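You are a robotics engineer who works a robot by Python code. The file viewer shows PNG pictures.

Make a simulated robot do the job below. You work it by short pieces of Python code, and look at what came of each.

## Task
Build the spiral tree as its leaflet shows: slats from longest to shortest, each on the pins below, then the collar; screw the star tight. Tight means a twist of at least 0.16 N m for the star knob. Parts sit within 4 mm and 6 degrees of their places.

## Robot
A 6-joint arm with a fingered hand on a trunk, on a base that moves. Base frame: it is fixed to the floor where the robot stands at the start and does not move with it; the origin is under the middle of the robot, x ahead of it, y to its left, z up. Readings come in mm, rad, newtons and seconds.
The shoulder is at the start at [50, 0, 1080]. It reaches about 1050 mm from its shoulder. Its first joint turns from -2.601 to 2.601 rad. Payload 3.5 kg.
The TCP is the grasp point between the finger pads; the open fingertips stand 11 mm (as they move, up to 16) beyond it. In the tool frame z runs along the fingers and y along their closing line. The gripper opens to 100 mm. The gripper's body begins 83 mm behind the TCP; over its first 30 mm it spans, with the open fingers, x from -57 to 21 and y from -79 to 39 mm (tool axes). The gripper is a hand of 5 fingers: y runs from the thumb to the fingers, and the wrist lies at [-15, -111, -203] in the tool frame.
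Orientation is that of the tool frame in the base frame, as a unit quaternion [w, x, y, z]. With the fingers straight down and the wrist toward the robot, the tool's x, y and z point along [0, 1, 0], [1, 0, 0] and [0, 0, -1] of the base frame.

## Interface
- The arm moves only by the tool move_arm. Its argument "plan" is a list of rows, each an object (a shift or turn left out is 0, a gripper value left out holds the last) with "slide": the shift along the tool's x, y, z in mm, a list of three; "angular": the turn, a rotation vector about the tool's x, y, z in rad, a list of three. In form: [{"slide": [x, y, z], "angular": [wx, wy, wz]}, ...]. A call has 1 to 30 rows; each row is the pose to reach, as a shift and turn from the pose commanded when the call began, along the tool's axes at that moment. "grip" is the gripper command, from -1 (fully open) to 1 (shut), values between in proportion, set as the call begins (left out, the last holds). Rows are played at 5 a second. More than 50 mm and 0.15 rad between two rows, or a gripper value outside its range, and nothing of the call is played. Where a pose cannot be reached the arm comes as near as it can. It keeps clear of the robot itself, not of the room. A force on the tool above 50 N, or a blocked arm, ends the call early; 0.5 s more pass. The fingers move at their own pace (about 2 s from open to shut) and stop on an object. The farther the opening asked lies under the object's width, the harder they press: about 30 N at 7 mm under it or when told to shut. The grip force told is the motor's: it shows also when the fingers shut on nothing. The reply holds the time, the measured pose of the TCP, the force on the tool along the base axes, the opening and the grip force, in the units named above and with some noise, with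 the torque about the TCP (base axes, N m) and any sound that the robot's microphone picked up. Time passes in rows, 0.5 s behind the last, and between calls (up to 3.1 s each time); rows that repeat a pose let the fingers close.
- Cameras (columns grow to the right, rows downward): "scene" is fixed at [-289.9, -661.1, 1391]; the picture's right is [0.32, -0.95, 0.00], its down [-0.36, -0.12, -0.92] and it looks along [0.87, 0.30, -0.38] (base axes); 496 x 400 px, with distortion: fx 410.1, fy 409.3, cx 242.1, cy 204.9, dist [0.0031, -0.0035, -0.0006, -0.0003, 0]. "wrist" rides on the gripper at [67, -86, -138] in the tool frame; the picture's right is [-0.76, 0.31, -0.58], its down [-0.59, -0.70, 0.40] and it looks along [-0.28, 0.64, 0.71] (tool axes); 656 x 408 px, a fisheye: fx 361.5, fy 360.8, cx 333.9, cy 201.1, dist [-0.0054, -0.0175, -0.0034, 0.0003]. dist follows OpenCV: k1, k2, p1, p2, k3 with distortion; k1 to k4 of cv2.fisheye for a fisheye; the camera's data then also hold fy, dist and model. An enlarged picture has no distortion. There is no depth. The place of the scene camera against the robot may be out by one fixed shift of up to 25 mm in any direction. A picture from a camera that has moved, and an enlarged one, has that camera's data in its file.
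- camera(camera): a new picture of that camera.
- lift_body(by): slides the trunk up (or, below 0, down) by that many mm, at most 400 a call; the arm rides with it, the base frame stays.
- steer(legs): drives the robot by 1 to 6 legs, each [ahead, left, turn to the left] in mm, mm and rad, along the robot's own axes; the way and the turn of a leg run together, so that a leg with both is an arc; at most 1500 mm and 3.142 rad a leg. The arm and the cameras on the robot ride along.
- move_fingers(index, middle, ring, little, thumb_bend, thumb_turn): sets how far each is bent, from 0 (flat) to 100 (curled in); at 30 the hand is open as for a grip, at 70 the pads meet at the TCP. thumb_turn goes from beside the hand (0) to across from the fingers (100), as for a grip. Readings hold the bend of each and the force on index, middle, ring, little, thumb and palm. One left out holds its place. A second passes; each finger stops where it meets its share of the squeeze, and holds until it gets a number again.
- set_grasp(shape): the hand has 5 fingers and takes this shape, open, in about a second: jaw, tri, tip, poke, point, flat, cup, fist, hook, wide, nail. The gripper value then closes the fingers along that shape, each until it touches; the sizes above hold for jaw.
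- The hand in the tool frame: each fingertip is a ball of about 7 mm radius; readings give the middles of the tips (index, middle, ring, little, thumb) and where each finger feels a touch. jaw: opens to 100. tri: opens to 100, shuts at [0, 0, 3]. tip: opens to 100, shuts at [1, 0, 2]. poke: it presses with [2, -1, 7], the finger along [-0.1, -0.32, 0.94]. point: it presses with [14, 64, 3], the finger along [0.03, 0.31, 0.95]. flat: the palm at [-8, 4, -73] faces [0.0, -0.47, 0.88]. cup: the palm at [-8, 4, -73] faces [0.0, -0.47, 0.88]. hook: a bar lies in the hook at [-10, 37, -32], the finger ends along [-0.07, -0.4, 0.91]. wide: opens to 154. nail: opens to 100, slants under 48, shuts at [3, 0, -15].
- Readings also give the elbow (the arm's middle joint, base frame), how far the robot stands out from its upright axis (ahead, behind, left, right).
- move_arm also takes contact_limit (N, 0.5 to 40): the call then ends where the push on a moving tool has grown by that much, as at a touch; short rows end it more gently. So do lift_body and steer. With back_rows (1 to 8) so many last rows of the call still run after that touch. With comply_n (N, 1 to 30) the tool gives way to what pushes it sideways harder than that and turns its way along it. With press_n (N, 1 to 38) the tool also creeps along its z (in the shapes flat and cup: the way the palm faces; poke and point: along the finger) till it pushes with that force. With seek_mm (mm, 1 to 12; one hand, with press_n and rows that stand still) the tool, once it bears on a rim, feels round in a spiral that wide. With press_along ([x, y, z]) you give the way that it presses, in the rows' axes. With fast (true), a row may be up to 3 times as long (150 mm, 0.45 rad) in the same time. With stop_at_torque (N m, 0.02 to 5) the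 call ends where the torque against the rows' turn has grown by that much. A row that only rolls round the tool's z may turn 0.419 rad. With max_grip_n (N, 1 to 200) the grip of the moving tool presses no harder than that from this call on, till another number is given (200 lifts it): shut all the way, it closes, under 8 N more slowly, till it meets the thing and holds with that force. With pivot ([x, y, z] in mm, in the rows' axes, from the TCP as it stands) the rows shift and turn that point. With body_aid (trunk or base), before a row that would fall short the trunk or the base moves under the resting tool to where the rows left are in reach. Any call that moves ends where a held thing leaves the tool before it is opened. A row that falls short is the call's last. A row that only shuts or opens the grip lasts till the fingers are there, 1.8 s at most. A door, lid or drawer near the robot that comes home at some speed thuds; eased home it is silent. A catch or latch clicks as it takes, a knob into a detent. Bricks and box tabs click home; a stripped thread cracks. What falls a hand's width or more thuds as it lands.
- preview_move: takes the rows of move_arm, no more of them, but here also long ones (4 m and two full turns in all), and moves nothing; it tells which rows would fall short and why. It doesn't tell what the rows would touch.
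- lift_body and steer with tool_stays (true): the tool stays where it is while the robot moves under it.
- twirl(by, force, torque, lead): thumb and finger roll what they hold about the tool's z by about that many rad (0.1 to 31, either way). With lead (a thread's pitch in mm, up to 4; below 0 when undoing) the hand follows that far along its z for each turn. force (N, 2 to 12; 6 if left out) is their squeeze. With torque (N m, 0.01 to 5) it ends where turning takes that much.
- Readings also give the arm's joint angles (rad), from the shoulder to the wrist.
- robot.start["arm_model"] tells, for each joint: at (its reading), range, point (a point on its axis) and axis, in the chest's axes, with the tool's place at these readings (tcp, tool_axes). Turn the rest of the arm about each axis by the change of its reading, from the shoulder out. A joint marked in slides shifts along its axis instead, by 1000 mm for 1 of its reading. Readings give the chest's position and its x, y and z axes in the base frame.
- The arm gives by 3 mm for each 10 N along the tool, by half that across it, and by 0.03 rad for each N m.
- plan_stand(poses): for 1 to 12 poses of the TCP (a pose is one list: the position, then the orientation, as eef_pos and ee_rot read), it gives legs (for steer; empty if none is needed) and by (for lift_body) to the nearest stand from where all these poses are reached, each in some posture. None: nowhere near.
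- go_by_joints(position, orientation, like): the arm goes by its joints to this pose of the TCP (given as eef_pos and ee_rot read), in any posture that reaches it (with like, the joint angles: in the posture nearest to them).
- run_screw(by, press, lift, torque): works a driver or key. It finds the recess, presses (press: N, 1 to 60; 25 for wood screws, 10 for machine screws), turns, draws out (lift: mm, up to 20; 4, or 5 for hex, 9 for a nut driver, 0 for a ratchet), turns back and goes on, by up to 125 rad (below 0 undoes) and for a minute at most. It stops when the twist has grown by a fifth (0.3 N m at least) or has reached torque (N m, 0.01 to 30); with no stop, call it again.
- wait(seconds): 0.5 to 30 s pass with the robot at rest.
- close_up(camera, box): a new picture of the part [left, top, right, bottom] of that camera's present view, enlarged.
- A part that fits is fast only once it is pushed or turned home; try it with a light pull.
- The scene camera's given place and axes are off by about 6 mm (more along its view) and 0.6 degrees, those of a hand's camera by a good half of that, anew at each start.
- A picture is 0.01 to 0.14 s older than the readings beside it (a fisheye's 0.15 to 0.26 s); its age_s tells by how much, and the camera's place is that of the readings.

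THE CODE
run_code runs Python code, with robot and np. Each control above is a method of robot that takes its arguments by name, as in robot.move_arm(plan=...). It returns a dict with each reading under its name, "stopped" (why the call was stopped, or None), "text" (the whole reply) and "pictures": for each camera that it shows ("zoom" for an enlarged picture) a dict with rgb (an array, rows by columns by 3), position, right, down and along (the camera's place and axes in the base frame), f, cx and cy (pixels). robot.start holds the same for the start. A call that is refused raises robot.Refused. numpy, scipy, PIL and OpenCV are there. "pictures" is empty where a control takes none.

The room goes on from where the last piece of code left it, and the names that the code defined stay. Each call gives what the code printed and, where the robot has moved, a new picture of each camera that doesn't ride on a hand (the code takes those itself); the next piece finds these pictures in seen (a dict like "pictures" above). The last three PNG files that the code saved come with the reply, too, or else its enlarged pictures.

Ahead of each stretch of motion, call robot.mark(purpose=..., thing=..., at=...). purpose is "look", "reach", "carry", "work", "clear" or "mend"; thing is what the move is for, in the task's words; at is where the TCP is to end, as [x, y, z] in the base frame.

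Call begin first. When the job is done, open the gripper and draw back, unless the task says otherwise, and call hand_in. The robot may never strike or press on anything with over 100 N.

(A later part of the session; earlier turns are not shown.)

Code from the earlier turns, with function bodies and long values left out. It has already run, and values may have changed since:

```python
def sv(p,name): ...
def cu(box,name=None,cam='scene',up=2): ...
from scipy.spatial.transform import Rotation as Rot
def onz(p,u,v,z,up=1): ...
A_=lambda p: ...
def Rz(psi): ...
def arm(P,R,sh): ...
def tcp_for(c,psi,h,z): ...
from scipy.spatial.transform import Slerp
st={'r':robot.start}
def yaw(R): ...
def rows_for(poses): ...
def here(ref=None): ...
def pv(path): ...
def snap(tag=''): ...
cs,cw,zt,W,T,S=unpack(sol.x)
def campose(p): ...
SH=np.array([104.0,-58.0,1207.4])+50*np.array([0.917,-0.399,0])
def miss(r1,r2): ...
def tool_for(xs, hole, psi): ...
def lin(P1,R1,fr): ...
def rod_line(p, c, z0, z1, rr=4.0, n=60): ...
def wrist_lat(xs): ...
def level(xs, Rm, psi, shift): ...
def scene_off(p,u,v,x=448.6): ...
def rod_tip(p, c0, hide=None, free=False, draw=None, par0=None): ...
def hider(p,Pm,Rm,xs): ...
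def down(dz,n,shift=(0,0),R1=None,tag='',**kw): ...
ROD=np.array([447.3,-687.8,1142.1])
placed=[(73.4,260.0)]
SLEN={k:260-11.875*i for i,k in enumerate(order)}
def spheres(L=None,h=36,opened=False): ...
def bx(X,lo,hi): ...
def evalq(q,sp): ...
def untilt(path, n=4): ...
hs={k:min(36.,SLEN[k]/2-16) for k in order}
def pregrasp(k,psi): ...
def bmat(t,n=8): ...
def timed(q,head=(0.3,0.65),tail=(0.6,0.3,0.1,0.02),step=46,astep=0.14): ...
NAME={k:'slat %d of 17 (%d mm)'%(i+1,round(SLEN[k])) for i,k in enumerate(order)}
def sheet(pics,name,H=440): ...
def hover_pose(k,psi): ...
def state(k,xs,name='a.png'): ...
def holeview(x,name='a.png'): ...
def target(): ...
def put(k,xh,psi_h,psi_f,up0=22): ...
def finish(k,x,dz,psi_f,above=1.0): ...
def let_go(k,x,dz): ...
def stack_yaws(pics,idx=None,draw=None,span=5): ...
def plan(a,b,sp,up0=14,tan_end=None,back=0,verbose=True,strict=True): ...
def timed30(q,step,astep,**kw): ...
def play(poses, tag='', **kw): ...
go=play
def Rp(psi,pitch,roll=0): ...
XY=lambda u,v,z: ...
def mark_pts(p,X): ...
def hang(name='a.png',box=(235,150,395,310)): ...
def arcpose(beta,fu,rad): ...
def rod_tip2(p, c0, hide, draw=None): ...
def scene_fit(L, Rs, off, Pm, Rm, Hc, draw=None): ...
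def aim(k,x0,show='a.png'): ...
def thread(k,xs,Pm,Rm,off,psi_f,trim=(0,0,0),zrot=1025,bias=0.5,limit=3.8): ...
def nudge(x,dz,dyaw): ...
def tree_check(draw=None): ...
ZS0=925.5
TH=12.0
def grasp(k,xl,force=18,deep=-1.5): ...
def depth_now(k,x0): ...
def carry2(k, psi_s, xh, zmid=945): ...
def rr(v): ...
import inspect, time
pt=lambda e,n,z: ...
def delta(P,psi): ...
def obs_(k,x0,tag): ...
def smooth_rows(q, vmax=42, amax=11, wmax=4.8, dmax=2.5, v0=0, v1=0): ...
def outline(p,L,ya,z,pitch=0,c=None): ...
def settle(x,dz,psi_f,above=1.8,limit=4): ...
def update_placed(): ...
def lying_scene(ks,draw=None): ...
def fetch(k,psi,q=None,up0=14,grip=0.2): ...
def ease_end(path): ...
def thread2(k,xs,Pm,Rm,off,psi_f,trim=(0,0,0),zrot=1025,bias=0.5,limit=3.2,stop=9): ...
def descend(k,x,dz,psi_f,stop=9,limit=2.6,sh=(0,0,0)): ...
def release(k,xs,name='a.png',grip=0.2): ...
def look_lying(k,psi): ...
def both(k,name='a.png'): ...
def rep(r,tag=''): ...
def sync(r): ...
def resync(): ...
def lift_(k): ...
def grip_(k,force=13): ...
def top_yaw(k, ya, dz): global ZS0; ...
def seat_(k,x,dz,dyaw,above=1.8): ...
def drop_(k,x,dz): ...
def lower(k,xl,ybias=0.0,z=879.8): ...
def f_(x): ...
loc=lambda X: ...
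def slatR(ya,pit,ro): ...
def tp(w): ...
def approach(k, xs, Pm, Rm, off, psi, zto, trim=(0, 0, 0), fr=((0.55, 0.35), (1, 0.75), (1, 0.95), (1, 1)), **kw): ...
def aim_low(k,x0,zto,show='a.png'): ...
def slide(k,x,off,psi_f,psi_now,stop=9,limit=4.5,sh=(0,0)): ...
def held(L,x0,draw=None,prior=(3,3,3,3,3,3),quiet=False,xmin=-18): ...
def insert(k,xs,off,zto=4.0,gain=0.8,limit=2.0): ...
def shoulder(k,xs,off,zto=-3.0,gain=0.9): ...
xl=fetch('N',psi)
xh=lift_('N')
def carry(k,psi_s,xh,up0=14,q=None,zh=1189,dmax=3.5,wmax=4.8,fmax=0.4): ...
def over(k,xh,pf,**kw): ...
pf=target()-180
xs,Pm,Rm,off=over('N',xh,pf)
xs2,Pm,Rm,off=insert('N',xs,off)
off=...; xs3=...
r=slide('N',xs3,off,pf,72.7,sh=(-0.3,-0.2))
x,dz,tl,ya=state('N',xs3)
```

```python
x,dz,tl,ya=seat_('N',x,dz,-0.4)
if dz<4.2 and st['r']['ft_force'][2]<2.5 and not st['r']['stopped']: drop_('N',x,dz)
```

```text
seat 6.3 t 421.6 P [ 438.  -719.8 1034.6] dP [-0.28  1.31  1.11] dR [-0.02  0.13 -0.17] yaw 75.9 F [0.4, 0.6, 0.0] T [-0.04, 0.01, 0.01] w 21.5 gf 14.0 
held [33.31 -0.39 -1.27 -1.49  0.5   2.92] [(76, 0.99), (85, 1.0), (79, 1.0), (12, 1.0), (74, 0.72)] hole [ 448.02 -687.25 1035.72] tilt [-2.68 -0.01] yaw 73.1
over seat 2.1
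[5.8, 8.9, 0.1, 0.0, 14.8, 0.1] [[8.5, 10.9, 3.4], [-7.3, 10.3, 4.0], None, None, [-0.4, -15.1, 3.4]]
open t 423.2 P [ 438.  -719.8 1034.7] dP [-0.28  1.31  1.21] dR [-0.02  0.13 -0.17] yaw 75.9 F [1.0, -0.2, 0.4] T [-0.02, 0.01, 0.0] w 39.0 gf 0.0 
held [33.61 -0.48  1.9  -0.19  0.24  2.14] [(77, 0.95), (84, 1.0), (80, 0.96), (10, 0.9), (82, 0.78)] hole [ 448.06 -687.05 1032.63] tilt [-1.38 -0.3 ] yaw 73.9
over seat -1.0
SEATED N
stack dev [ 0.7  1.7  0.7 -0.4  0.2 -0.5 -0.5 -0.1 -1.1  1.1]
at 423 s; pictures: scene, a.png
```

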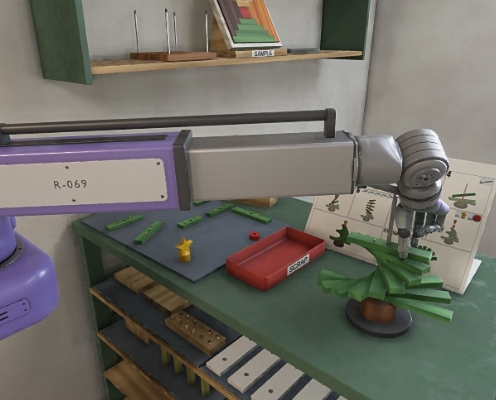

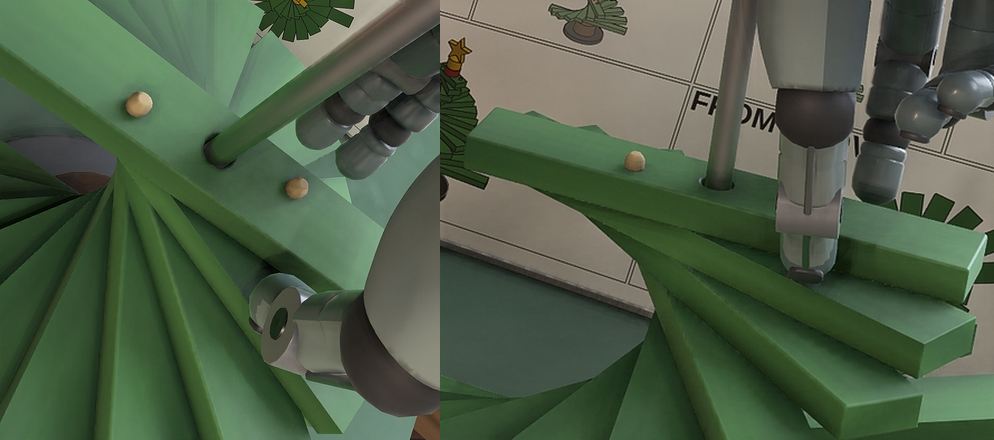

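```python
placed[-1]=(73.8,placed[-1][1]); placed[-2]=(52.9,placed[-2][1])
def reach_ok(P,R):
    w=robot.preview_move(plan=rows_for(lin(np.array(P,float),R,np.linspace(0,1,13)[1:]))).get('would fall short'); return w
for ps_ in (84,88,92,96,99):
    out=[]
    for z in (1046,1060,1090,1140,1189):
        P=tcp_for(ROD,ps_,32,z); w=reach_ok(P,Rz(ps_)); out.append('ok' if not w else 'NO')
    print(ps_,out,'%.1f'%delta(P,ps_),np.round(arm(P,Rz(ps_),SH)), str(w)[:200] if w else '')
```

```text
84 ['ok', 'ok', 'ok', 'ok', 'ok'] 64.5 [732.  87.  15.] 
88 ['ok', 'ok', 'ok', 'ok', 'ok'] 68.5 [740.  89.  14.] 
92 ['ok', 'ok', 'ok', 'NO', 'NO'] 72.4 [748.  91.  14.] row 11, 12 (row 11: the arm would meet the robot's body; short by 9.0 mm and 0.017 rad; no clear posture reaches the last pose from here; it does with the base -71.0 mm ahead and -71.0 to the left; it
96 ['ok', 'ok', 'ok', 'NO', 'NO'] 76.3 [756.  93.  14.] row 10, 11, 12 (row 10: the arm would meet the robot's body; short by 16.0 mm and 0.035 rad; no clear posture reaches the last pose from here; it does with the base -71.0 mm ahead and -71.0 to the lef
99 ['ok', 'ok', 'NO', 'NO', 'NO'] 79.2 [762.  95.  14.] row 9, 10, 11, 12 (row 9: the arm would meet the robot's body; short by 13.0 mm and 0.035 rad; no clear posture reaches the last pose from here; it does with the base 0.0 mm ahead and -200.0 to the le
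at 423 s; pictures: scene
```

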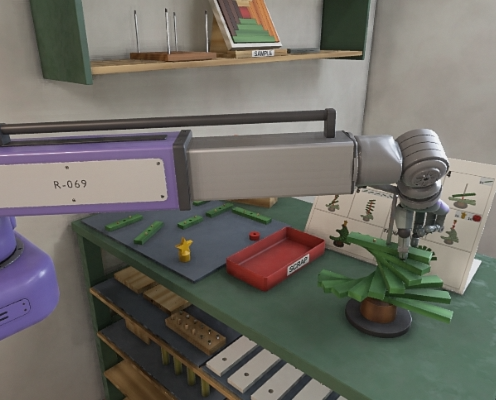

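```python
hs['Q']=32
psi=np.degrees(S['Q'][2])
xl=fetch('Q',psi)
r=lower('Q',xl,z=880.2); r=grip_('Q',14); xh=lift_('Q'); both('Q')
```

```text
plan cost 1000 len 960 {'rod': 15, 'driver': 22, 'leaf': 35, 'mat': 6, 'tree': 7, 'pitch': 35, 'cam': 14}  
reach 22 t 428.6 P [ 816.6 -322.2  906.7] dP [-2.11 -0.4   0.7 ] dR [-0.22  0.13 -0.09] yaw 67.7 F [-0.6, 0.2, 0.9] T [0.02, -0.01, -0.03] w 39.0 gf 0.1 
lying [29.1  -0.56 23.9  -0.04  0.52 -0.23] vs [32.8  -1.22 25.52] [(88, 0.51), (81, 1.0), (80, 1.0), (16, 1.0), (96, 0.99)]
Traceback (most recent call last):
  File "code174", line 3, in <module>
    xl=fetch('Q',psi)
  File "code120", line 13, in fetch
    if not(len(q)==5 and q[4][0]>60 and q[4][1]>0.6 and q[0][1]>0.7): sheet([pw,snap()],'a.png'); raise Exception('fit')
                                                                                                  ^^^^^^^^^^^^^^^^^^^^^^
Exception: fit
at 429 s; pictures: scene, a.png
```

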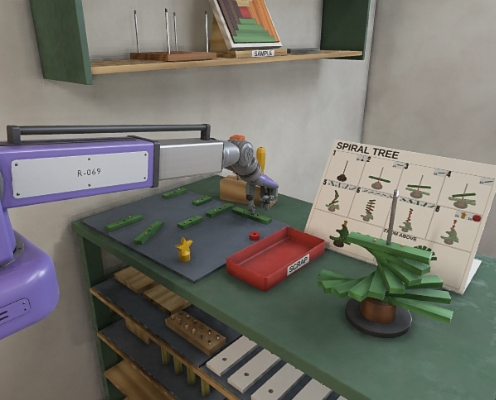

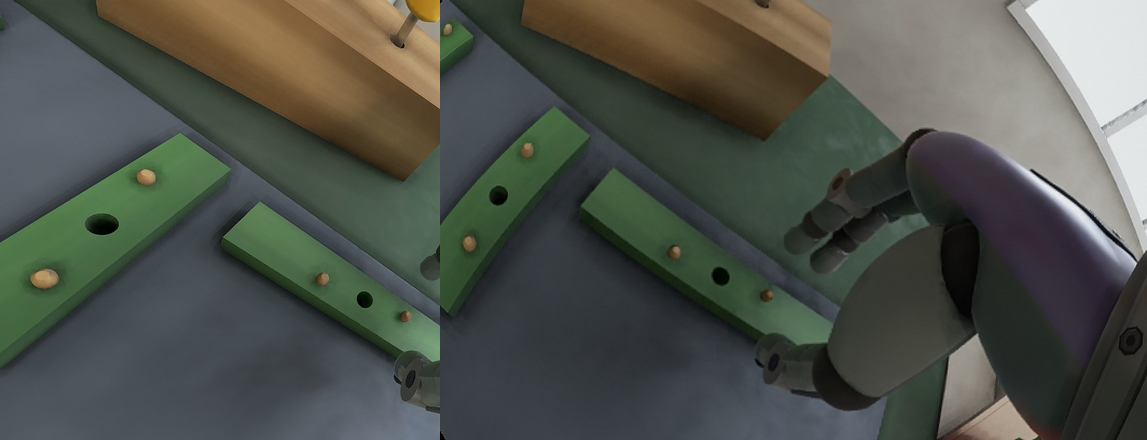

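```python
src=inspect.getsource(fetch).replace("q[0][1]>0.7","max(q[0][1],q[2][1])>0.7"); exec(src)
xl,q_,pw=look_lying('Q',psi)
r=lower('Q',xl,z=880.2); r=grip_('Q',14); xh=lift_('Q'); both('Q')
```

```text
lying [32.55 -0.37 24.5  -0.04  0.46 -0.15] vs [32.8  -1.22 25.52] [(78, 0.01), (79, 1.0), (78, 1.0), (14, 0.93), (28, 0.46)]
down t 430.0 P [ 817.7 -323.1  881.3] dP [-0.84 -1.64  2.37] dR [-0.22  0.13 -0.25] yaw 67.7 F [-0.2, -0.3, 5.1] T [0.0, 0.05, 0.02] w 39.1 gf 0.0 
[0.0, 1.1, 0.1, 0.0, 3.6, 0.1] [None, [-12.3, 28.4, 11.7], None, None, [3.7, -29.2, 12.6]]
grip t 431.0 P [ 816.9 -322.6  881.8] dP [-1.64 -1.14  2.87] dR [-0.13  0.19 -0.34] yaw 67.6 F [-2.1, 1.3, 6.2] T [0.11, 0.14, -0.03] w 23.9 gf 0.1 
[0.1, 0.2, 0.0, 0.1, 6.3, 0.0] [None, None, None, None, [3.9, -26.4, 12.1]]
wait t 431.5 P [ 817.6 -321.8  881.8] dP [-0.94 -0.34  2.87] dR [-0.06  0.1  -0.34] yaw 67.6 F [-1.0, 1.0, 4.6] T [0.04, 0.08, 0.02] w 21.5 gf 13.3 
[0.5, 2.8, 0.0, 0.1, 5.8, 0.1]
lift t 432.6 P [ 817.  -323.5  887.1] dP [-1.54 -2.04 -0.83] dR [-0.22  0.13 -0.18] yaw 67.7 F [-0.3, 0.0, 0.0] T [0.01, 0.01, -0.01] w 19.5 gf 13.8 
[6.1, 7.6, 0.0, 0.0, 13.8, 0.0] [[8.6, 9.7, 2.8], [-8.0, 9.2, 4.6], None, None, [0.0, -15.6, 2.8]]
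held [30.1  -1.55 -1.94  0.62  0.37  3.77] [(78, 0.99), (84, 1.0), (82, 1.0), (8, 1.0), (96, 0.95)] hole [ 828.06 -293.26  889.73] tilt [0.59 0.11] yaw 64.0
at 433 s; pictures: scene, a.png
```

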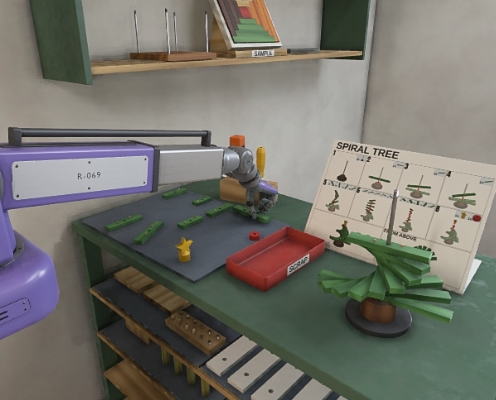

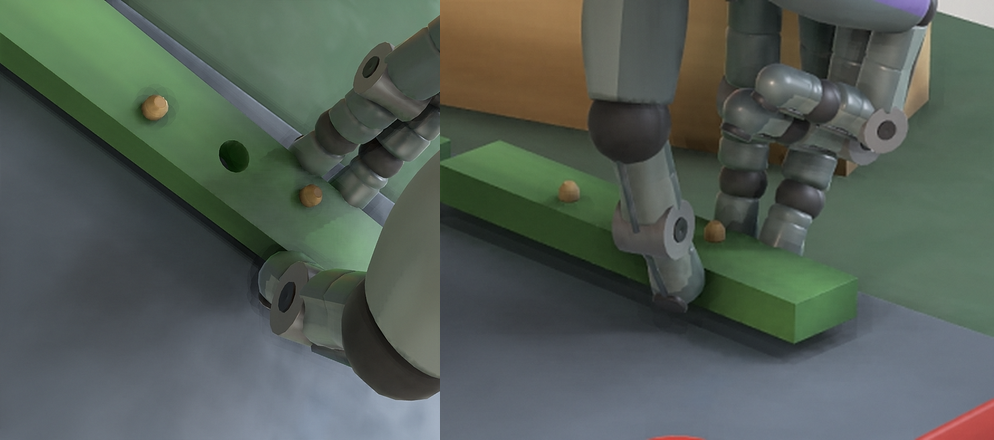

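```python
def grip_(k,force=14):
    r=st['r']; F=r['ft_force'][2]; P0=st['P'].copy()
    if F<1.2 and r['finger forces'][4]<0.8:
        D=float(np.clip(r['eef_pos'][2]-879.9,0.9,7)); r=play([(P0-[0,0,D*f],st['R']) for f in ((0.55,0.85,1) if D>2.5 else (1,))],'touch'); print(r['finger forces']); F=r['ft_force'][2]
    rows=[(st['P']+[0,0,float(np.clip((F-3.0)*0.33,0,2.5))],st['R'])]*7
    r=play(rows,'grip',grip=1,max_grip_n=force); print(r['finger forces'],r.get('touch'))
    for i in range(2):
        if r['grip_force']<0.85*force or sum(r['finger forces'][:2])<0.75*force: r=robot.wait(seconds=0.5); rep(r,'wait'); print(r['finger forces'])
    if r['width']<14: raise Exception('grip')
    return r
hs['Q']=30
xs,Pm,Rm,off=over('Q',xh,75.0)
```

```text
plan cost 834 len 822 {'rod': 20, 'driver': 24, 'leaf': 35, 'mat': 2, 'pitch': 30, 'cam': 13}  
carry 23 f 0.0 t 438.2 P [ 443.7 -717.5 1186.8] dP [ 1.13  0.06 -2.2 ] dR [ 0.06 -0.25 -0.03] yaw 78.0 F [0.7, 0.1, 0.4] T [-0.01, -0.03, 0.02] w 17.1 gf 14.2 
[6.8, 7.0, 0.0, 0.1, 13.9, 0.1] [[8.0, 9.5, 3.9], [-9.2, 8.5, 3.9], None, None, [-1.2, -17.1, 3.0]]
held [29.51 -2.76 -0.76  0.76 -0.98  1.79] [(77, 0.97), (81, 1.0), (78, 0.97), (3, 0.0), (94, 0.89)] hole [ 448.58 -688.77 1187.53] tilt [ 0.45 -0.88] yaw 76.3
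tip [ 449.02 -687.18] (np.float64(1.2), np.float64(0.95), np.float64(1.0), 0.82, 0.87) wrist off [-0.44 -1.59 45.46] scene shift [ 1.01 -1.44] (238, 332) left [ 0.69 -0.29] => off [-0.09 -1.29 44.18]
approach t 439.3 P [ 443.  -716.2 1160.3] dP [ 1.   -0.02 -1.58] dR [-0.05 -0.21  0.19] yaw 76.9 F [-0.6, 0.2, 0.8] T [0.0, 0.01, 0.01] w 17.1 gf 14.1 
[0.815, 1.792, 0.0, 0.23, 0.548, -1.433, -0.97]
held [29.48 -2.76 -0.72  0.71 -0.97  1.75] [(78, 0.99), (81, 1.0), (80, 0.99), (1, 1.0), (95, 0.96)] hole [ 447.75 -687.88 1161.97] tilt [ 0.38 -0.11] yaw 75.2
low: wrist lateral 0.00 [0.6 0.8] width 7.819124098559128 40 scene [0.36 1.74] (225, 331) left [0.06 0.06] => off [-0.3   0.32 18.87]
at 439 s; pictures: scene, b.png, a.png
```

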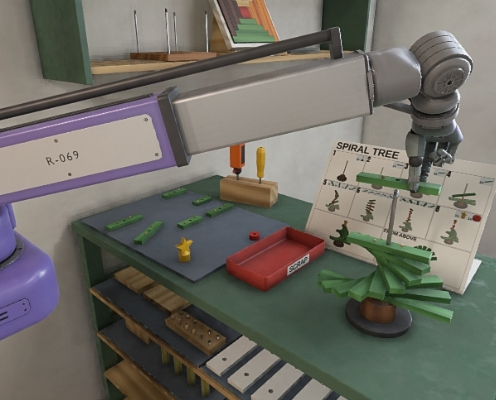

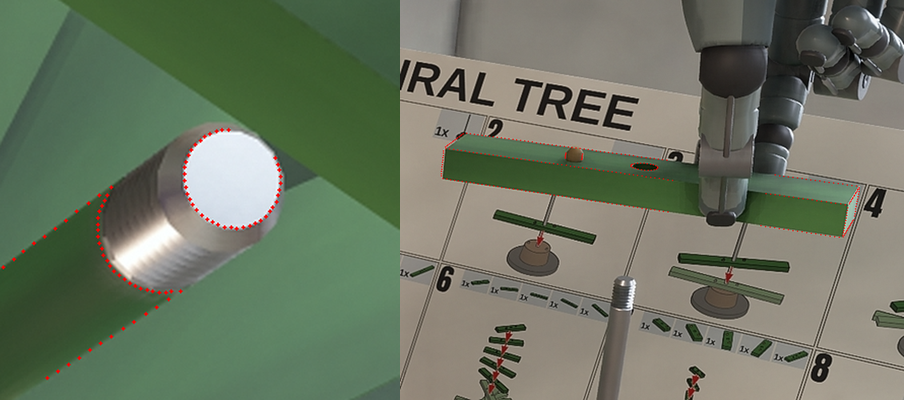

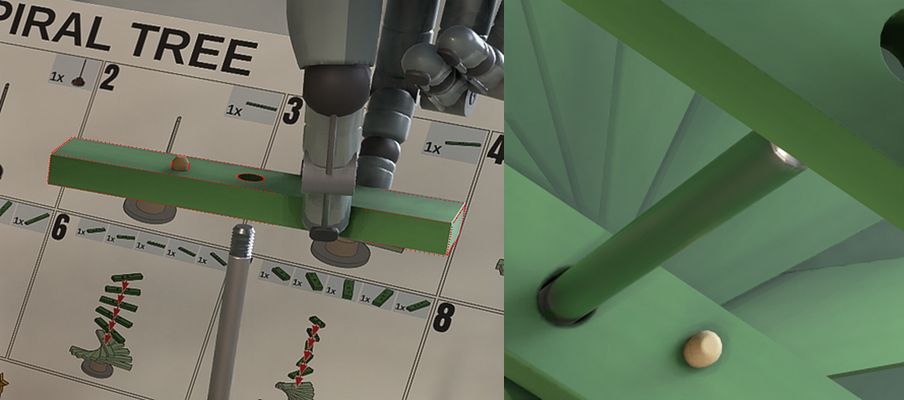

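```python
def pass_(k,xs,off):
    xs2,Pm,Rm,off=insert(k,xs,off)
    if not(abs(xs2[4]-xs[4])<2 and off[2]<6 and not st['r']['stopped']): return xs2,off,False
    xs3,Pm,Rm,off=shoulder(k,xs2,off)
    return xs3,off,(abs(xs3[4]-xs2[4])<2.5 and off[2]<-1.2 and not st['r']['stopped'])
xs3,off,ok=pass_('Q',xs,off); print(ok)
if ok:
    r=slide('Q',xs3,off,93.5,75.1,sh=-0.5*off[:2]); x,dz,tl,ya=state('Q',xs3,'b.png'); print(r['finger forces'])
```

```text
insert t 441.0 P [ 443.1 -717.5 1150. ] dP [ 0.86 -1.07  2.98] dR [-0.05 -0.21  0.19] yaw 76.9 F [-0.2, 0.6, -1.9] T [-0.03, 0.05, -0.01] w 16.8 gf 14.2 STOP stopped in row 6: the force on the tool changed by as much as was asked; the commanded pose now lies on the row's line, as far along as the tool got
held [29.18 -3.89 -1.09  0.81 -0.22 -0.09] [(79, 0.97), (80, 1.0), (79, 0.99), (94, 0.98)] hole [ 448.12 -687.59 1151.56] tilt [0.43 0.69] yaw 77.1
low: wrist lateral 0.41 [0.61 0.79] width 7.81424359905316 32 scene [ 2.04 -3.04] (115, 332) left [ 0.15 -0.08] => off [-2.16  2.33  2.02]
in-hand change [-0.3 -1.1 -0.4  0.1  0.8 -1.8] [6.7, 7.1, 0.1, 0.0, 14.1, 0.0] [0.815, 1.778, 0.0, 0.229, 0.55, -1.422, -0.977]
False
at 441 s; pictures: scene, a.png
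```

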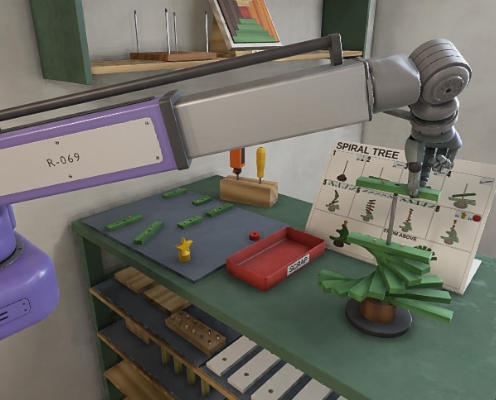

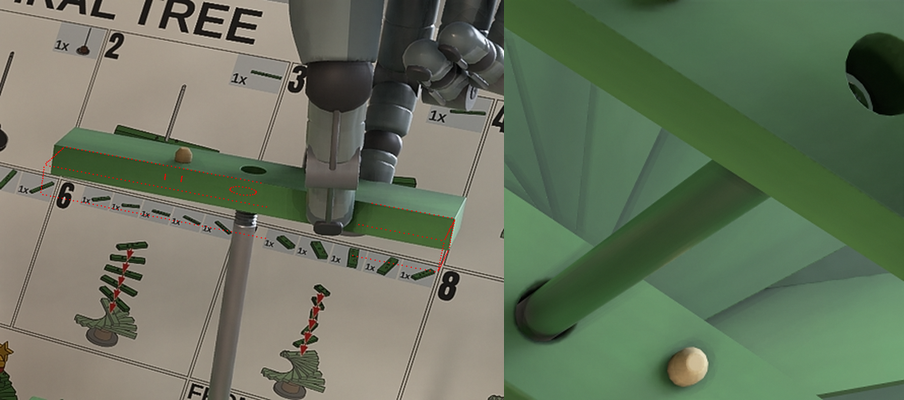

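```python
xs3,Pm,Rm,off=aim_low('Q',xs3,9.0); print(st['r']['text'][:200])
```

```text
held [29.17 -3.88 -1.07  0.81 -0.22 -0.09] [(79, 0.97), (80, 1.0), (79, 0.99), (1, 0.0), (94, 0.99)] hole [ 448.12 -687.6  1151.54] tilt [0.43 0.69] yaw 77.1
low: wrist lateral 0.42 [0.61 0.79] width 7.816769419188931 36 scene [-0.27  0.56] (280, 332) left [-0.02  0.01] => off [0.58 0.07 9.46]
clock: 441.0
eef_pos: [443.1, -717.5, 1150.0]
ee_rot: [-0.002, 0.783, 0.622, 0.008]
ft_force: [-0.2, 0.6, -1.9]
ft_torque: [-0.03, 0.05, -0.01]
width: 16.8
grip_force: 14.2
shape: tri
bend: [64.0, 65.
at 441 s; pictures: a.png
```

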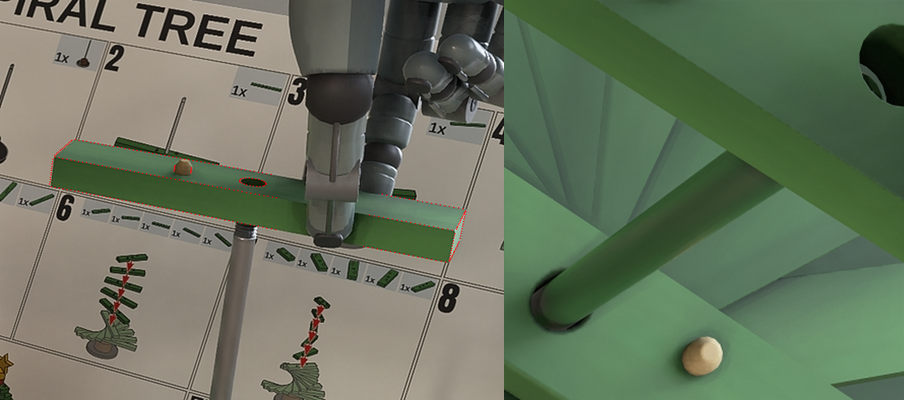

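```python
off[0]+=0.4
xs3,off,ok=pass_('Q',xs3,off); print(ok)
if ok:
    r=slide('Q',xs3,off,93.5,yaw(campose(snap())[1])-xs3[5],sh=-0.5*off[:2]); x,dz,tl,ya=state('Q',xs3,'b.png'); print(r['finger forces'])
```

```text
insert t 442.6 P [ 444.  -717.2 1145.1] dP [1.69 0.35 0.56] dR [0. 0. 0.] yaw 76.9 F [-0.9, 0.3, -0.1] T [0.0, -0.03, 0.0] w 16.3 gf 14.3 
held [29.12 -3.21 -1.36 -0.02 -0.36  1.96] [(76, 0.97), (81, 1.0), (79, 0.99), (14, 1.0), (40, 0.72)] hole [ 448.74 -687.03 1148.25] tilt [-0.34  0.62] yaw 75.1
low: wrist lateral -0.00 [0.6 0.8] width 7.803003682446974 32 scene [ 0.35 -0.42] (279, 330) left [ 0.03 -0.01] => off [-0.41  0.34  4.02]
in-hand change [-0.   0.7 -0.3 -0.8 -0.1  2.1] [7.2, 6.8, 0.1, 0.0, 14.1, 0.1] [0.817, 1.77, 0.0, 0.227, 0.55, -1.415, -0.983]
shoulder t 444.1 P [ 443.5 -718.2 1138.6] dP [ 0.82 -0.34  1.07] dR [0. 0. 0.] yaw 76.9 F [-0.6, 0.6, 0.0] T [0.01, 0.02, 0.0] w 16.3 gf 13.3 
held [29.21 -3.27 -3.72  0.41  4.5   1.46] [(75, 0.96), (82, 1.0), (80, 1.0), (92, 0.9)] hole [ 448.17 -688.8  1143.41] tilt [0.16 5.46] yaw 75.5
low: wrist lateral -0.44 [0.61 0.8 ] width 7.84751718568448 27 scene [-0.87  2.92] (71, 328) left [-0.04  0.1 ] => off [ 0.85 -1.23  0.58]
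in-hand change [ 0.1 -0.1 -2.4  0.4  4.9 -0.5] [6.9, 6.8, 0.0, 0.0, 14.2, 0.0] [0.817, 1.761, 0.0, 0.227, 0.552, -1.408, -0.986]
False
at 444 s; pictures: scene, a.png
```

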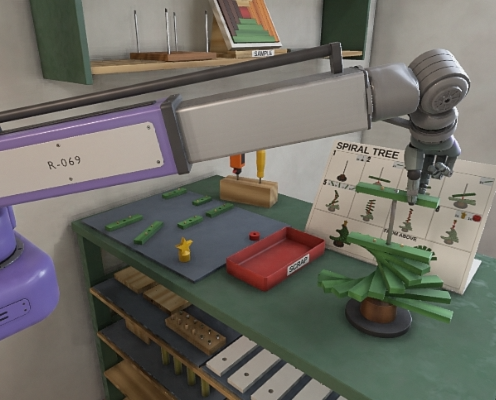

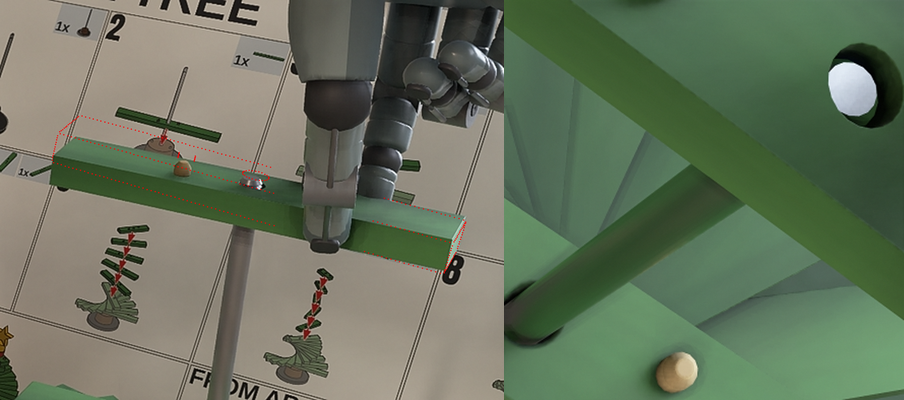

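```python
x=np.array([29.15,-3.25,-1.6,0.2,0.2,1.7])
r=slide('Q',x,np.array([0,0,-2.8]),93.5,75.2); x,dz,tl,ya=state('Q',x); print(r['finger forces'])
```

```text
slide t 448.1 P [ 454.3 -717.3 1053.8] dP [2.31 0.16 1.07] dR [ 0.18 -0.04 -0.12] yaw 95.1 F [-0.8, 0.6, 0.8] T [0.02, -0.03, 0.04] w 15.9 gf 13.9 
held [29.66 -3.78 -1.8  -0.08  0.28  1.42] [(77, 0.95), (82, 1.0), (81, 1.0), (1, 0.0), (81, 0.93)] hole [ 447.04 -689.5  1056.33] tilt [-0.51  1.3 ] yaw 93.7
over seat 10.7
[7.0, 6.8, 0.1, 0.0, 14.2, 0.0]
at 448 s; pictures: scene, a.png
```

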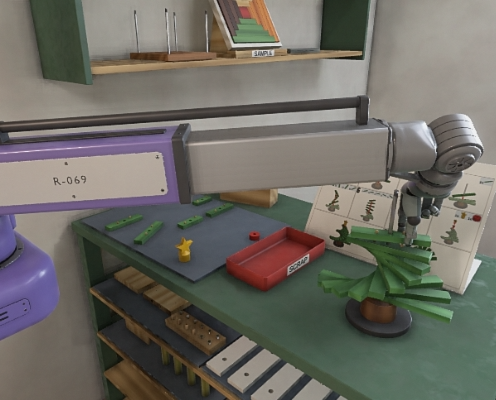

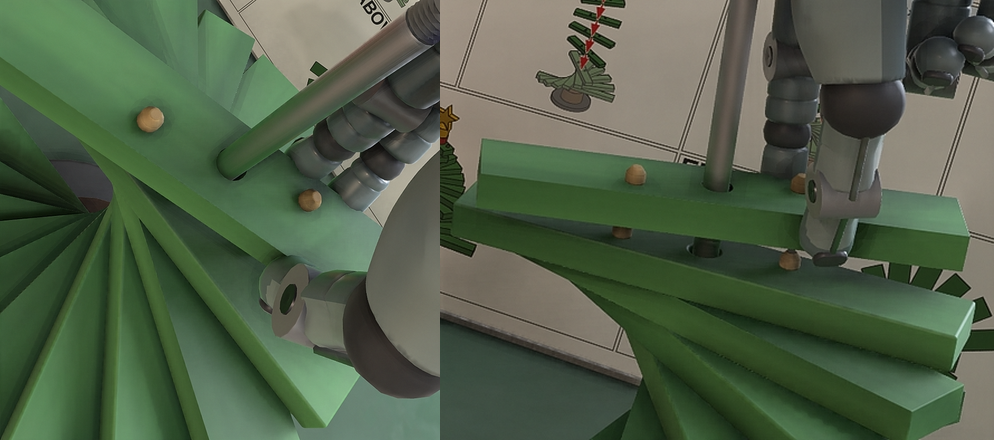

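```python
x,dz,tl,ya=seat_('Q',x,dz,-0.2)
if dz<4.2 and st['r']['ft_force'][2]<2.5 and not st['r']['stopped']: drop_('Q',x,dz)
```

```text
seat 8.8 t 449.5 P [ 451.6 -717.3 1044.9] dP [-0.29  0.18  0.97] dR [ 0.18 -0.05  0.08] yaw 95.1 F [-0.7, 0.2, 0.0] T [0.02, 0.0, -0.01] w 14.2 gf 13.5 
held [29.7  -3.45 -2.07  1.02  0.73  0.73] [(76, 0.97), (83, 1.0), (81, 1.0), (4, 0.5), (81, 0.91)] hole [ 446.99 -687.49 1047.24] tilt [0.64 1.87] yaw 94.5
over seat 1.9
[6.7, 7.8, 0.0, 0.0, 14.6, 0.0] [[8.1, 9.6, 2.8], [-9.0, 8.8, 4.9], None, None, [-0.6, -16.9, 2.9]]
open t 451.4 P [ 451.8 -717.2 1045. ] dP [-0.09  0.28  1.07] dR [ 0.18 -0.05  0.08] yaw 95.1 F [0.1, 0.5, -0.2] T [0.0, 0.03, -0.02] w 40.1 gf 0.1 
held [29.94 -4.33 -0.27  0.23 -0.93 -0.62] [(78, 0.94), (81, 1.0), (80, 0.99), (1, 1.0), (83, 0.92)] hole [ 446.25 -687.23 1045.62] tilt [-0.16  0.22] yaw 95.8
over seat 0.2
SEATED Q
stack dev [ 0.7  1.7  0.7 -0.4  0.1 -0.5 -0.5 -0.3 -1.1 -0.5  2.8]
at 451 s; pictures: scene, a.png
```

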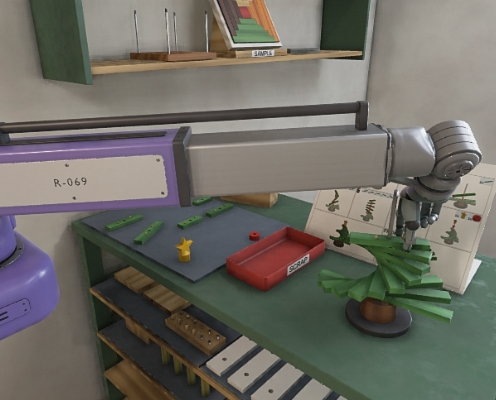

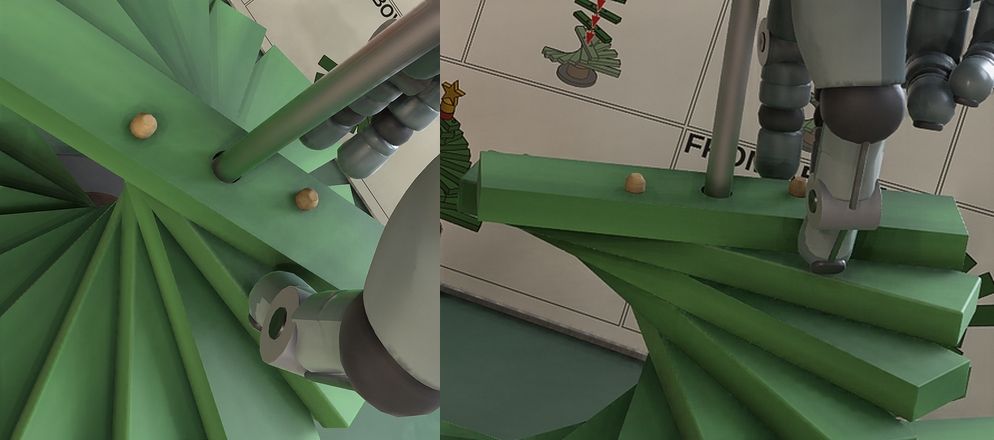

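```python
placed[-1]=(95.7,placed[-1][1])
hs.update({'E':25,'C':23,'J':21,'F':19,'K':17,'H':14})
psi=np.degrees(S['E'][2]); resync()
q=plan(here(),pregrasp('E',psi),spheres(),up0=14,back=3,tan_end=[0,0,1,0]); print(q[::40].round(0))
path=untilt(timed30(q,46,0.135,tail=(0.6,0.28,0.07))); print(len(path),pv(path).get('would fall short'))
```

```text
plan cost 1237 len 1171 {'rod': 14, 'mat': 6, 'tree': 4, 'in': 12, 'pitch': 26, 'cam': -4}  
[[ 452. -717. 1044.   95.]
 [ 462. -725. 1068.   94.]
 [ 510. -723. 1090.   87.]
 [ 551. -662. 1086.   75.]
 [ 574. -562. 1060.   62.]
 [ 589. -477. 1037.   52.]
 [ 601. -422. 1025.   44.]
 [ 612. -382. 1017.   39.]
 [ 624. -338. 1010.   33.]
 [ 634. -284. 1000.   26.]
 [ 636. -220.  986.   18.]
 [ 625. -146.  967.   11.]
 [ 607.  -80.  940.    5.]]
24 None
at 451 s; pictures: scene
```

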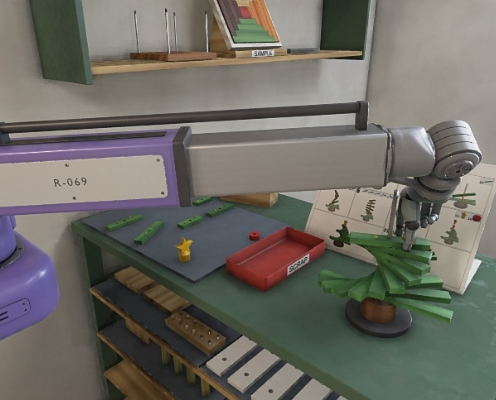

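```python
xl=fetch('E',psi,q=q)
r=lower('E',xl,z=880.2); r=grip_('E',12); xh=lift_('E'); both('E')
```

```text
reach 24 t 457.1 P [597.1 -51.7 906.3] dP [-0.85  1.01  0.3 ] dR [ 0.   -0.11  0.15] yaw 2.7 F [0.2, -0.5, -0.3] T [0.0, -0.02, -0.03] w 40.1 gf 0.1 
lying [22.24  3.39 24.46 -0.18 -0.13  0.24] vs [23.58  0.63 24.87] [(82, 1.0), (82, 1.0), (80, 1.0), (28, 1.0), (96, 1.0)]
down t 458.2 P [594.9 -56.  881.1] dP [-0.14  0.13  0.89] dR [ 0.11  0.   -0.18] yaw 2.2 F [0.6, -0.3, -0.3] T [0.02, -0.01, 0.0] w 40.1 gf 0.1 
[0.0, 0.0, 0.0, 0.0, 0.1, 0.1] None
touch t 458.7 P [595.9 -58.6 881.5] dP [ 0.86 -2.47  2.49] dR [ 0.11  0.   -0.18] yaw 2.2 F [0.1, 0.0, 3.1] T [0.09, 0.0, 0.01] w 40.4 gf 0.2 
[0.0, 0.5, 0.0, 0.0, 2.6, 0.0]
grip t 460.6 P [595.7 -58.5 881.5] dP [ 0.66 -2.37  2.46] dR [ 0.23 -0.11 -0.18] yaw 2.2 F [0.3, 0.3, 3.4] T [0.08, -0.01, -0.06] w 19.6 gf 12.2 
[7.3, 4.9, 0.1, 0.1, 15.0, 0.0] [[9.7, 8.8, 4.1], [-8.2, 8.0, 3.5], None, None, [1.3, -18.0, 3.4]]
lift t 461.6 P [595.6 -57.6 888.4] dP [ 0.56 -1.47  0.36] dR [ 0.11  0.   -0.18] yaw 2.2 F [1.1, 0.5, -1.0] T [0.0, 0.02, 0.0] w 18.8 gf 12.3 
[7.2, 5.1, 0.1, 0.0, 12.1, 0.0] [[9.5, 8.9, 3.9], [-9.1, 8.3, 2.9], None, None, [-0.4, -16.9, 3.2]]
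held [25.23 -4.76 -1.31  0.63 -1.41 -2.12] [(76, 1.0), (74, 1.0), (73, 1.0), (6, 0.17), (96, 0.99)] hole [622.03 -51.54 889.99] tilt [ 0.66 -1.37] yaw 4.3
at 462 s; pictures: scene, a.png
```

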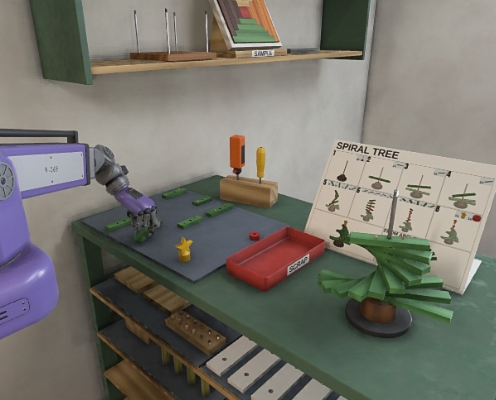

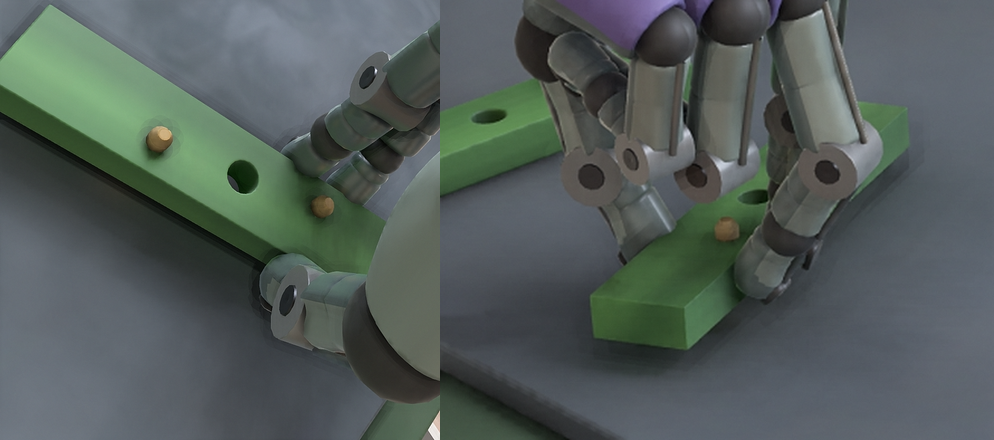

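```python
xs,Pm,Rm,off=over('E',xh,-62.0)
```

```text
plan cost 988 len 982 {'rod': 20, 'mat': 2, 'star': 28, 'in': 12, 'pitch': 6}  
carry 23 f 0.0 t 463.3 P [ 588.1 -113.1  935.3] dP [ 156.25  554.19 -253.7 ] dR [ 0.33  0.08 58.65] yaw -5.0 F [0.5, -0.8, 0.6] T [-0.02, 0.0, -0.02] w 1.1 gf 0.1 STOP stopped in row 7: the held thing left the tool; the commanded pose is now the measured one
[0.0, 0.1, 0.0, 0.0, 0.0, 0.0] None
Traceback (most recent call last):
  File "code184", line 1, in <module>
    xs,Pm,Rm,off=over('E',xh,-62.0)
                 ~~~~^^^^^^^^^^^^^^
  File "code169", line 24, in over
    r=carry(k,pf,xh,**kw)
  File "code169", line 21, in carry
    if r['stopped']: raise Exception(r['stopped'])
                     ^^^^^^^^^^^^^^^^^^^^^^^^^^^^^
Exception: stopped in row 7: the held thing left the tool; the commanded pose is now the measured one
at 463 s; pictures: scene
```

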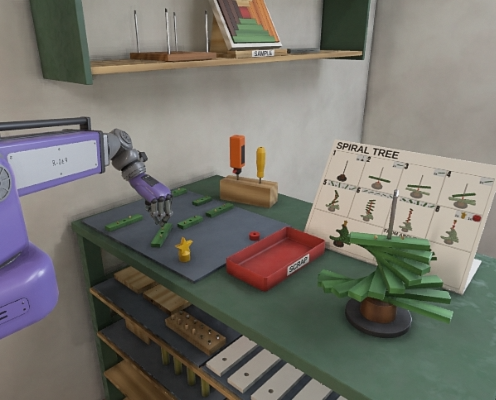

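```python
print(st['r']['text'])
pa=cu([120,195,200,265]); sheet([pa],'a.png',H=800); sv(snap(),'b.png')
```

```text
clock: 463.3
eef_pos: [588.1, -113.1, 935.3]
ee_rot: [-0.002, 0.999, -0.044, -0.002]
ft_force: [0.5, -0.8, 0.6]
ft_torque: [-0.02, 0.0, -0.02]
width: 1.1
grip_force: 0.1
shape: tri
bend: [70.0, 70.0, 94.0, 96.0, 68.0, 100.0]
finger forces: [0.0, 0.1, 0.0, 0.0, 0.0, 0.0]
fingertips: [[9.1, 5.7, 2.5], [-9.5, 7.2, 4.1], [-24.3, -15.8, -41.4], [-33.4, -16.1, -49.4], [-0.8, -10.0, 2.5]]
joint angles: [-0.517, 1.429, 0.0, 0.016, -0.627, -1.574, 1.808]
elbow: [482.9, -15.2, 1149.4]
joints allow a turn about the tool's z of: [0.873, 0.0]
trunk travel left (down, up): [-703.0, 7.0]
robot x, y, heading: [50.8, -32.3, -0.412]
stands out: [575.0, 348.0, 315.0, 310.0]
chest position: [50.7, -34.6, 1207.3]
chest axes: [[0.9169, -0.3991, -0.0004], [0.3991, 0.9169, -0.0015], [0.0009, 0.0012, 1.0]]
stopped in row 7: the held thing left the tool; the commanded pose is now the measured one
at 463 s; pictures: a.png, b.png
```

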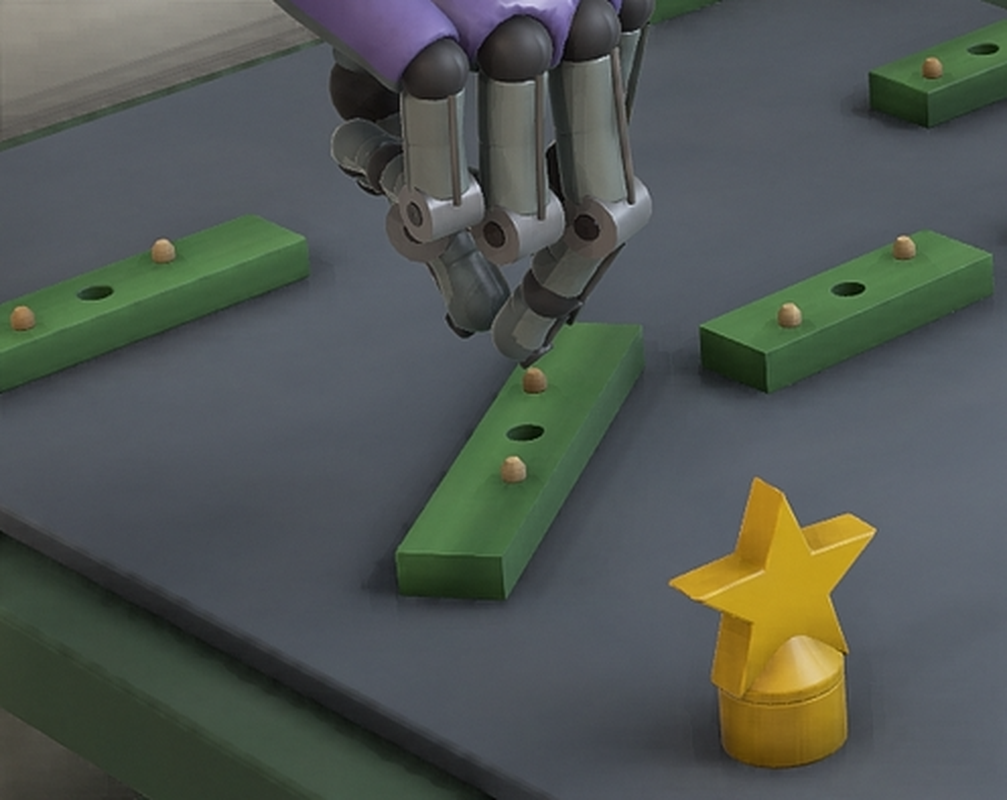

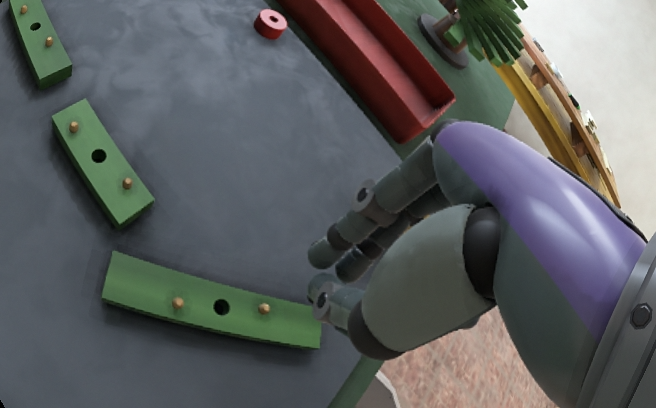

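```python
p=A_(pa); s=pa['rgb'].shape[0]/800
H=onz(p,525*s,432*s,881.3); c1=onz(p,397*s,553*s,881.3); c2=onz(p,503*s,557*s,881.3); c3=onz(p,643*s,325*s,881.3); d=c3-c2; ya=np.arctan2(d[1],d[0]); print(H,np.degrees(ya),np.linalg.norm(d),(c1+c2)/2)
S['E']=np.array([H[0],H[1],ya,128.8]); o=lying_scene(['E','K'],'a.png'); S['E'][:3]=o['E']; psi=np.degrees(S['E'][2]); print(S['E'],psi)
b=pregrasp('E',psi); print(arm(b[:3],Rz(psi),SH),arm(b[:3],Rz(psi),SH+[-36.7,16,0]))
```

```text
[620.9  -94.17 881.3 ] 13.283789910535786 129.27204706583166 [ 557.46 -109.65  881.3 ]
E [-0.9 -0.3] -0.0 112 / 124
K [-0.6 -0.7] -1.1 85 / 124
[619.99 -94.47   0.23 128.8 ] 13.24146951164021
(np.float64(474.62102161377504), np.float64(77.0345926403269), np.float64(-11.916181598734676)) (np.float64(508.6668014591418), np.float64(76.24674462815332), np.float64(-11.108088778764182))
at 463 s; pictures: a.png
```

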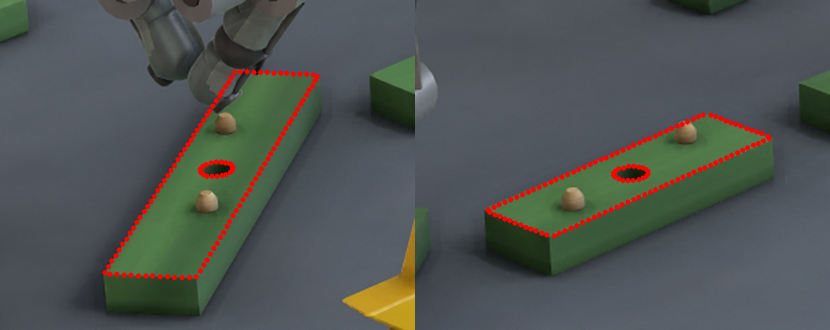

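```python
def base_by(d):
    r=robot.steer(legs=[[d,0,0]]); sync(r); c=np.array(r['chest position']); h=np.array(r['chest axes'][0]); SH[:]=[c[0]+50*h[0],c[1]+50*h[1],1207]; print('base',r['robot x, y, heading'],'SH',SH,'P',st['P'],r['stopped'])
robot.mark(purpose='mend',thing=NAME['E'],at=[b[0],b[1],881])
base_by(-55)
P1=np.array(b[:3]); R1=Rz(psi); P0=st['P'].copy(); sl=Slerp([0,1],Rot.concatenate([st['R'],R1]))
rows=[(np.r_[(P0+(P1-P0)*f)[:2],P0[2]+(P1[2]-P0[2])*g],sl(f)) for f,g in [(0.15,0.03),(0.45,0.15),(0.75,0.42),(0.94,0.75),(1,0.95),(1,1)]]
r=play(rows,'over',grip=0.2); xl,q_,pw=look_lying('E',psi)
assert len(q_)==5 and q_[4][1]>0.6 and q_[4][0]>60 and abs(xl[1])<8
r=lower('E',xl,z=880.2); r=grip_('E',14); xh=lift_('E'); both('E')
```

```text
base [-0.2, -14.5, -0.411] SH [  46.97  -32.51 1207.  ] P [539.8 -91.6 933.7] None
over t 466.7 P [594.9 -99.6 906.2] dP [-0.76  0.6   0.2 ] dR [ 0.03 -0.23 -0.03] yaw 13.2 F [0.0, -0.2, 0.2] T [0.0, -0.01, 0.0] w 39.6 gf 0.1 
lying [23.48  1.3  24.13 -0.02 -0.06  0.11] vs [24.53  1.4  24.9 ] [(82, 1.0), (81, 1.0), (80, 1.0), (27, 0.96), (96, 1.0)]
down t 468.2 P [ 593.  -101.8  881.9] dP [-1.17  0.03  1.75] dR [ 0.03 -0.23  0.09] yaw 13.2 F [-0.6, 0.8, 2.0] T [0.07, 0.0, 0.03] w 40.2 gf 0.0 
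[0.0, 0.2, 0.1, 0.0, 2.0, 0.0] [None, [-11.8, 28.4, 11.4], None, None, [4.0, -30.7, 10.9]]
grip t 470.2 P [ 592.9 -102.1  882. ] dP [-1.27 -0.27  1.85] dR [ 0.01 -0.11  0.09] yaw 13.2 F [-0.4, 0.3, 2.1] T [0.0, -0.05, -0.01] w 20.2 gf 13.6 
[7.0, 7.1, 0.1, 0.0, 15.0, 0.0] [[9.0, 10.0, 3.7], [-6.9, 9.5, 4.2], None, None, [-0.1, -17.2, 3.5]]
lift t 471.3 P [ 592.2 -101.2  890.2] dP [-1.97  0.63  1.05] dR [ 0.03 -0.23  0.09] yaw 13.2 F [0.0, 0.4, -0.8] T [-0.01, 0.01, 0.01] w 20.0 gf 14.3 
[6.7, 6.7, 0.1, 0.1, 13.4, 0.1] [[9.2, 9.7, 3.7], [-7.9, 10.3, 4.7], None, None, [-0.7, -16.1, 3.4]]
held [25.9  -2.77 -1.35  1.45 -0.99  0.49] [(74, 1.0), (75, 1.0), (74, 1.0), (1, 0.0), (96, 0.97)] hole [618.11 -93.09 891.84] tilt [ 1.28 -0.79] yaw 12.6
at 471 s; pictures: scene, a.png
```

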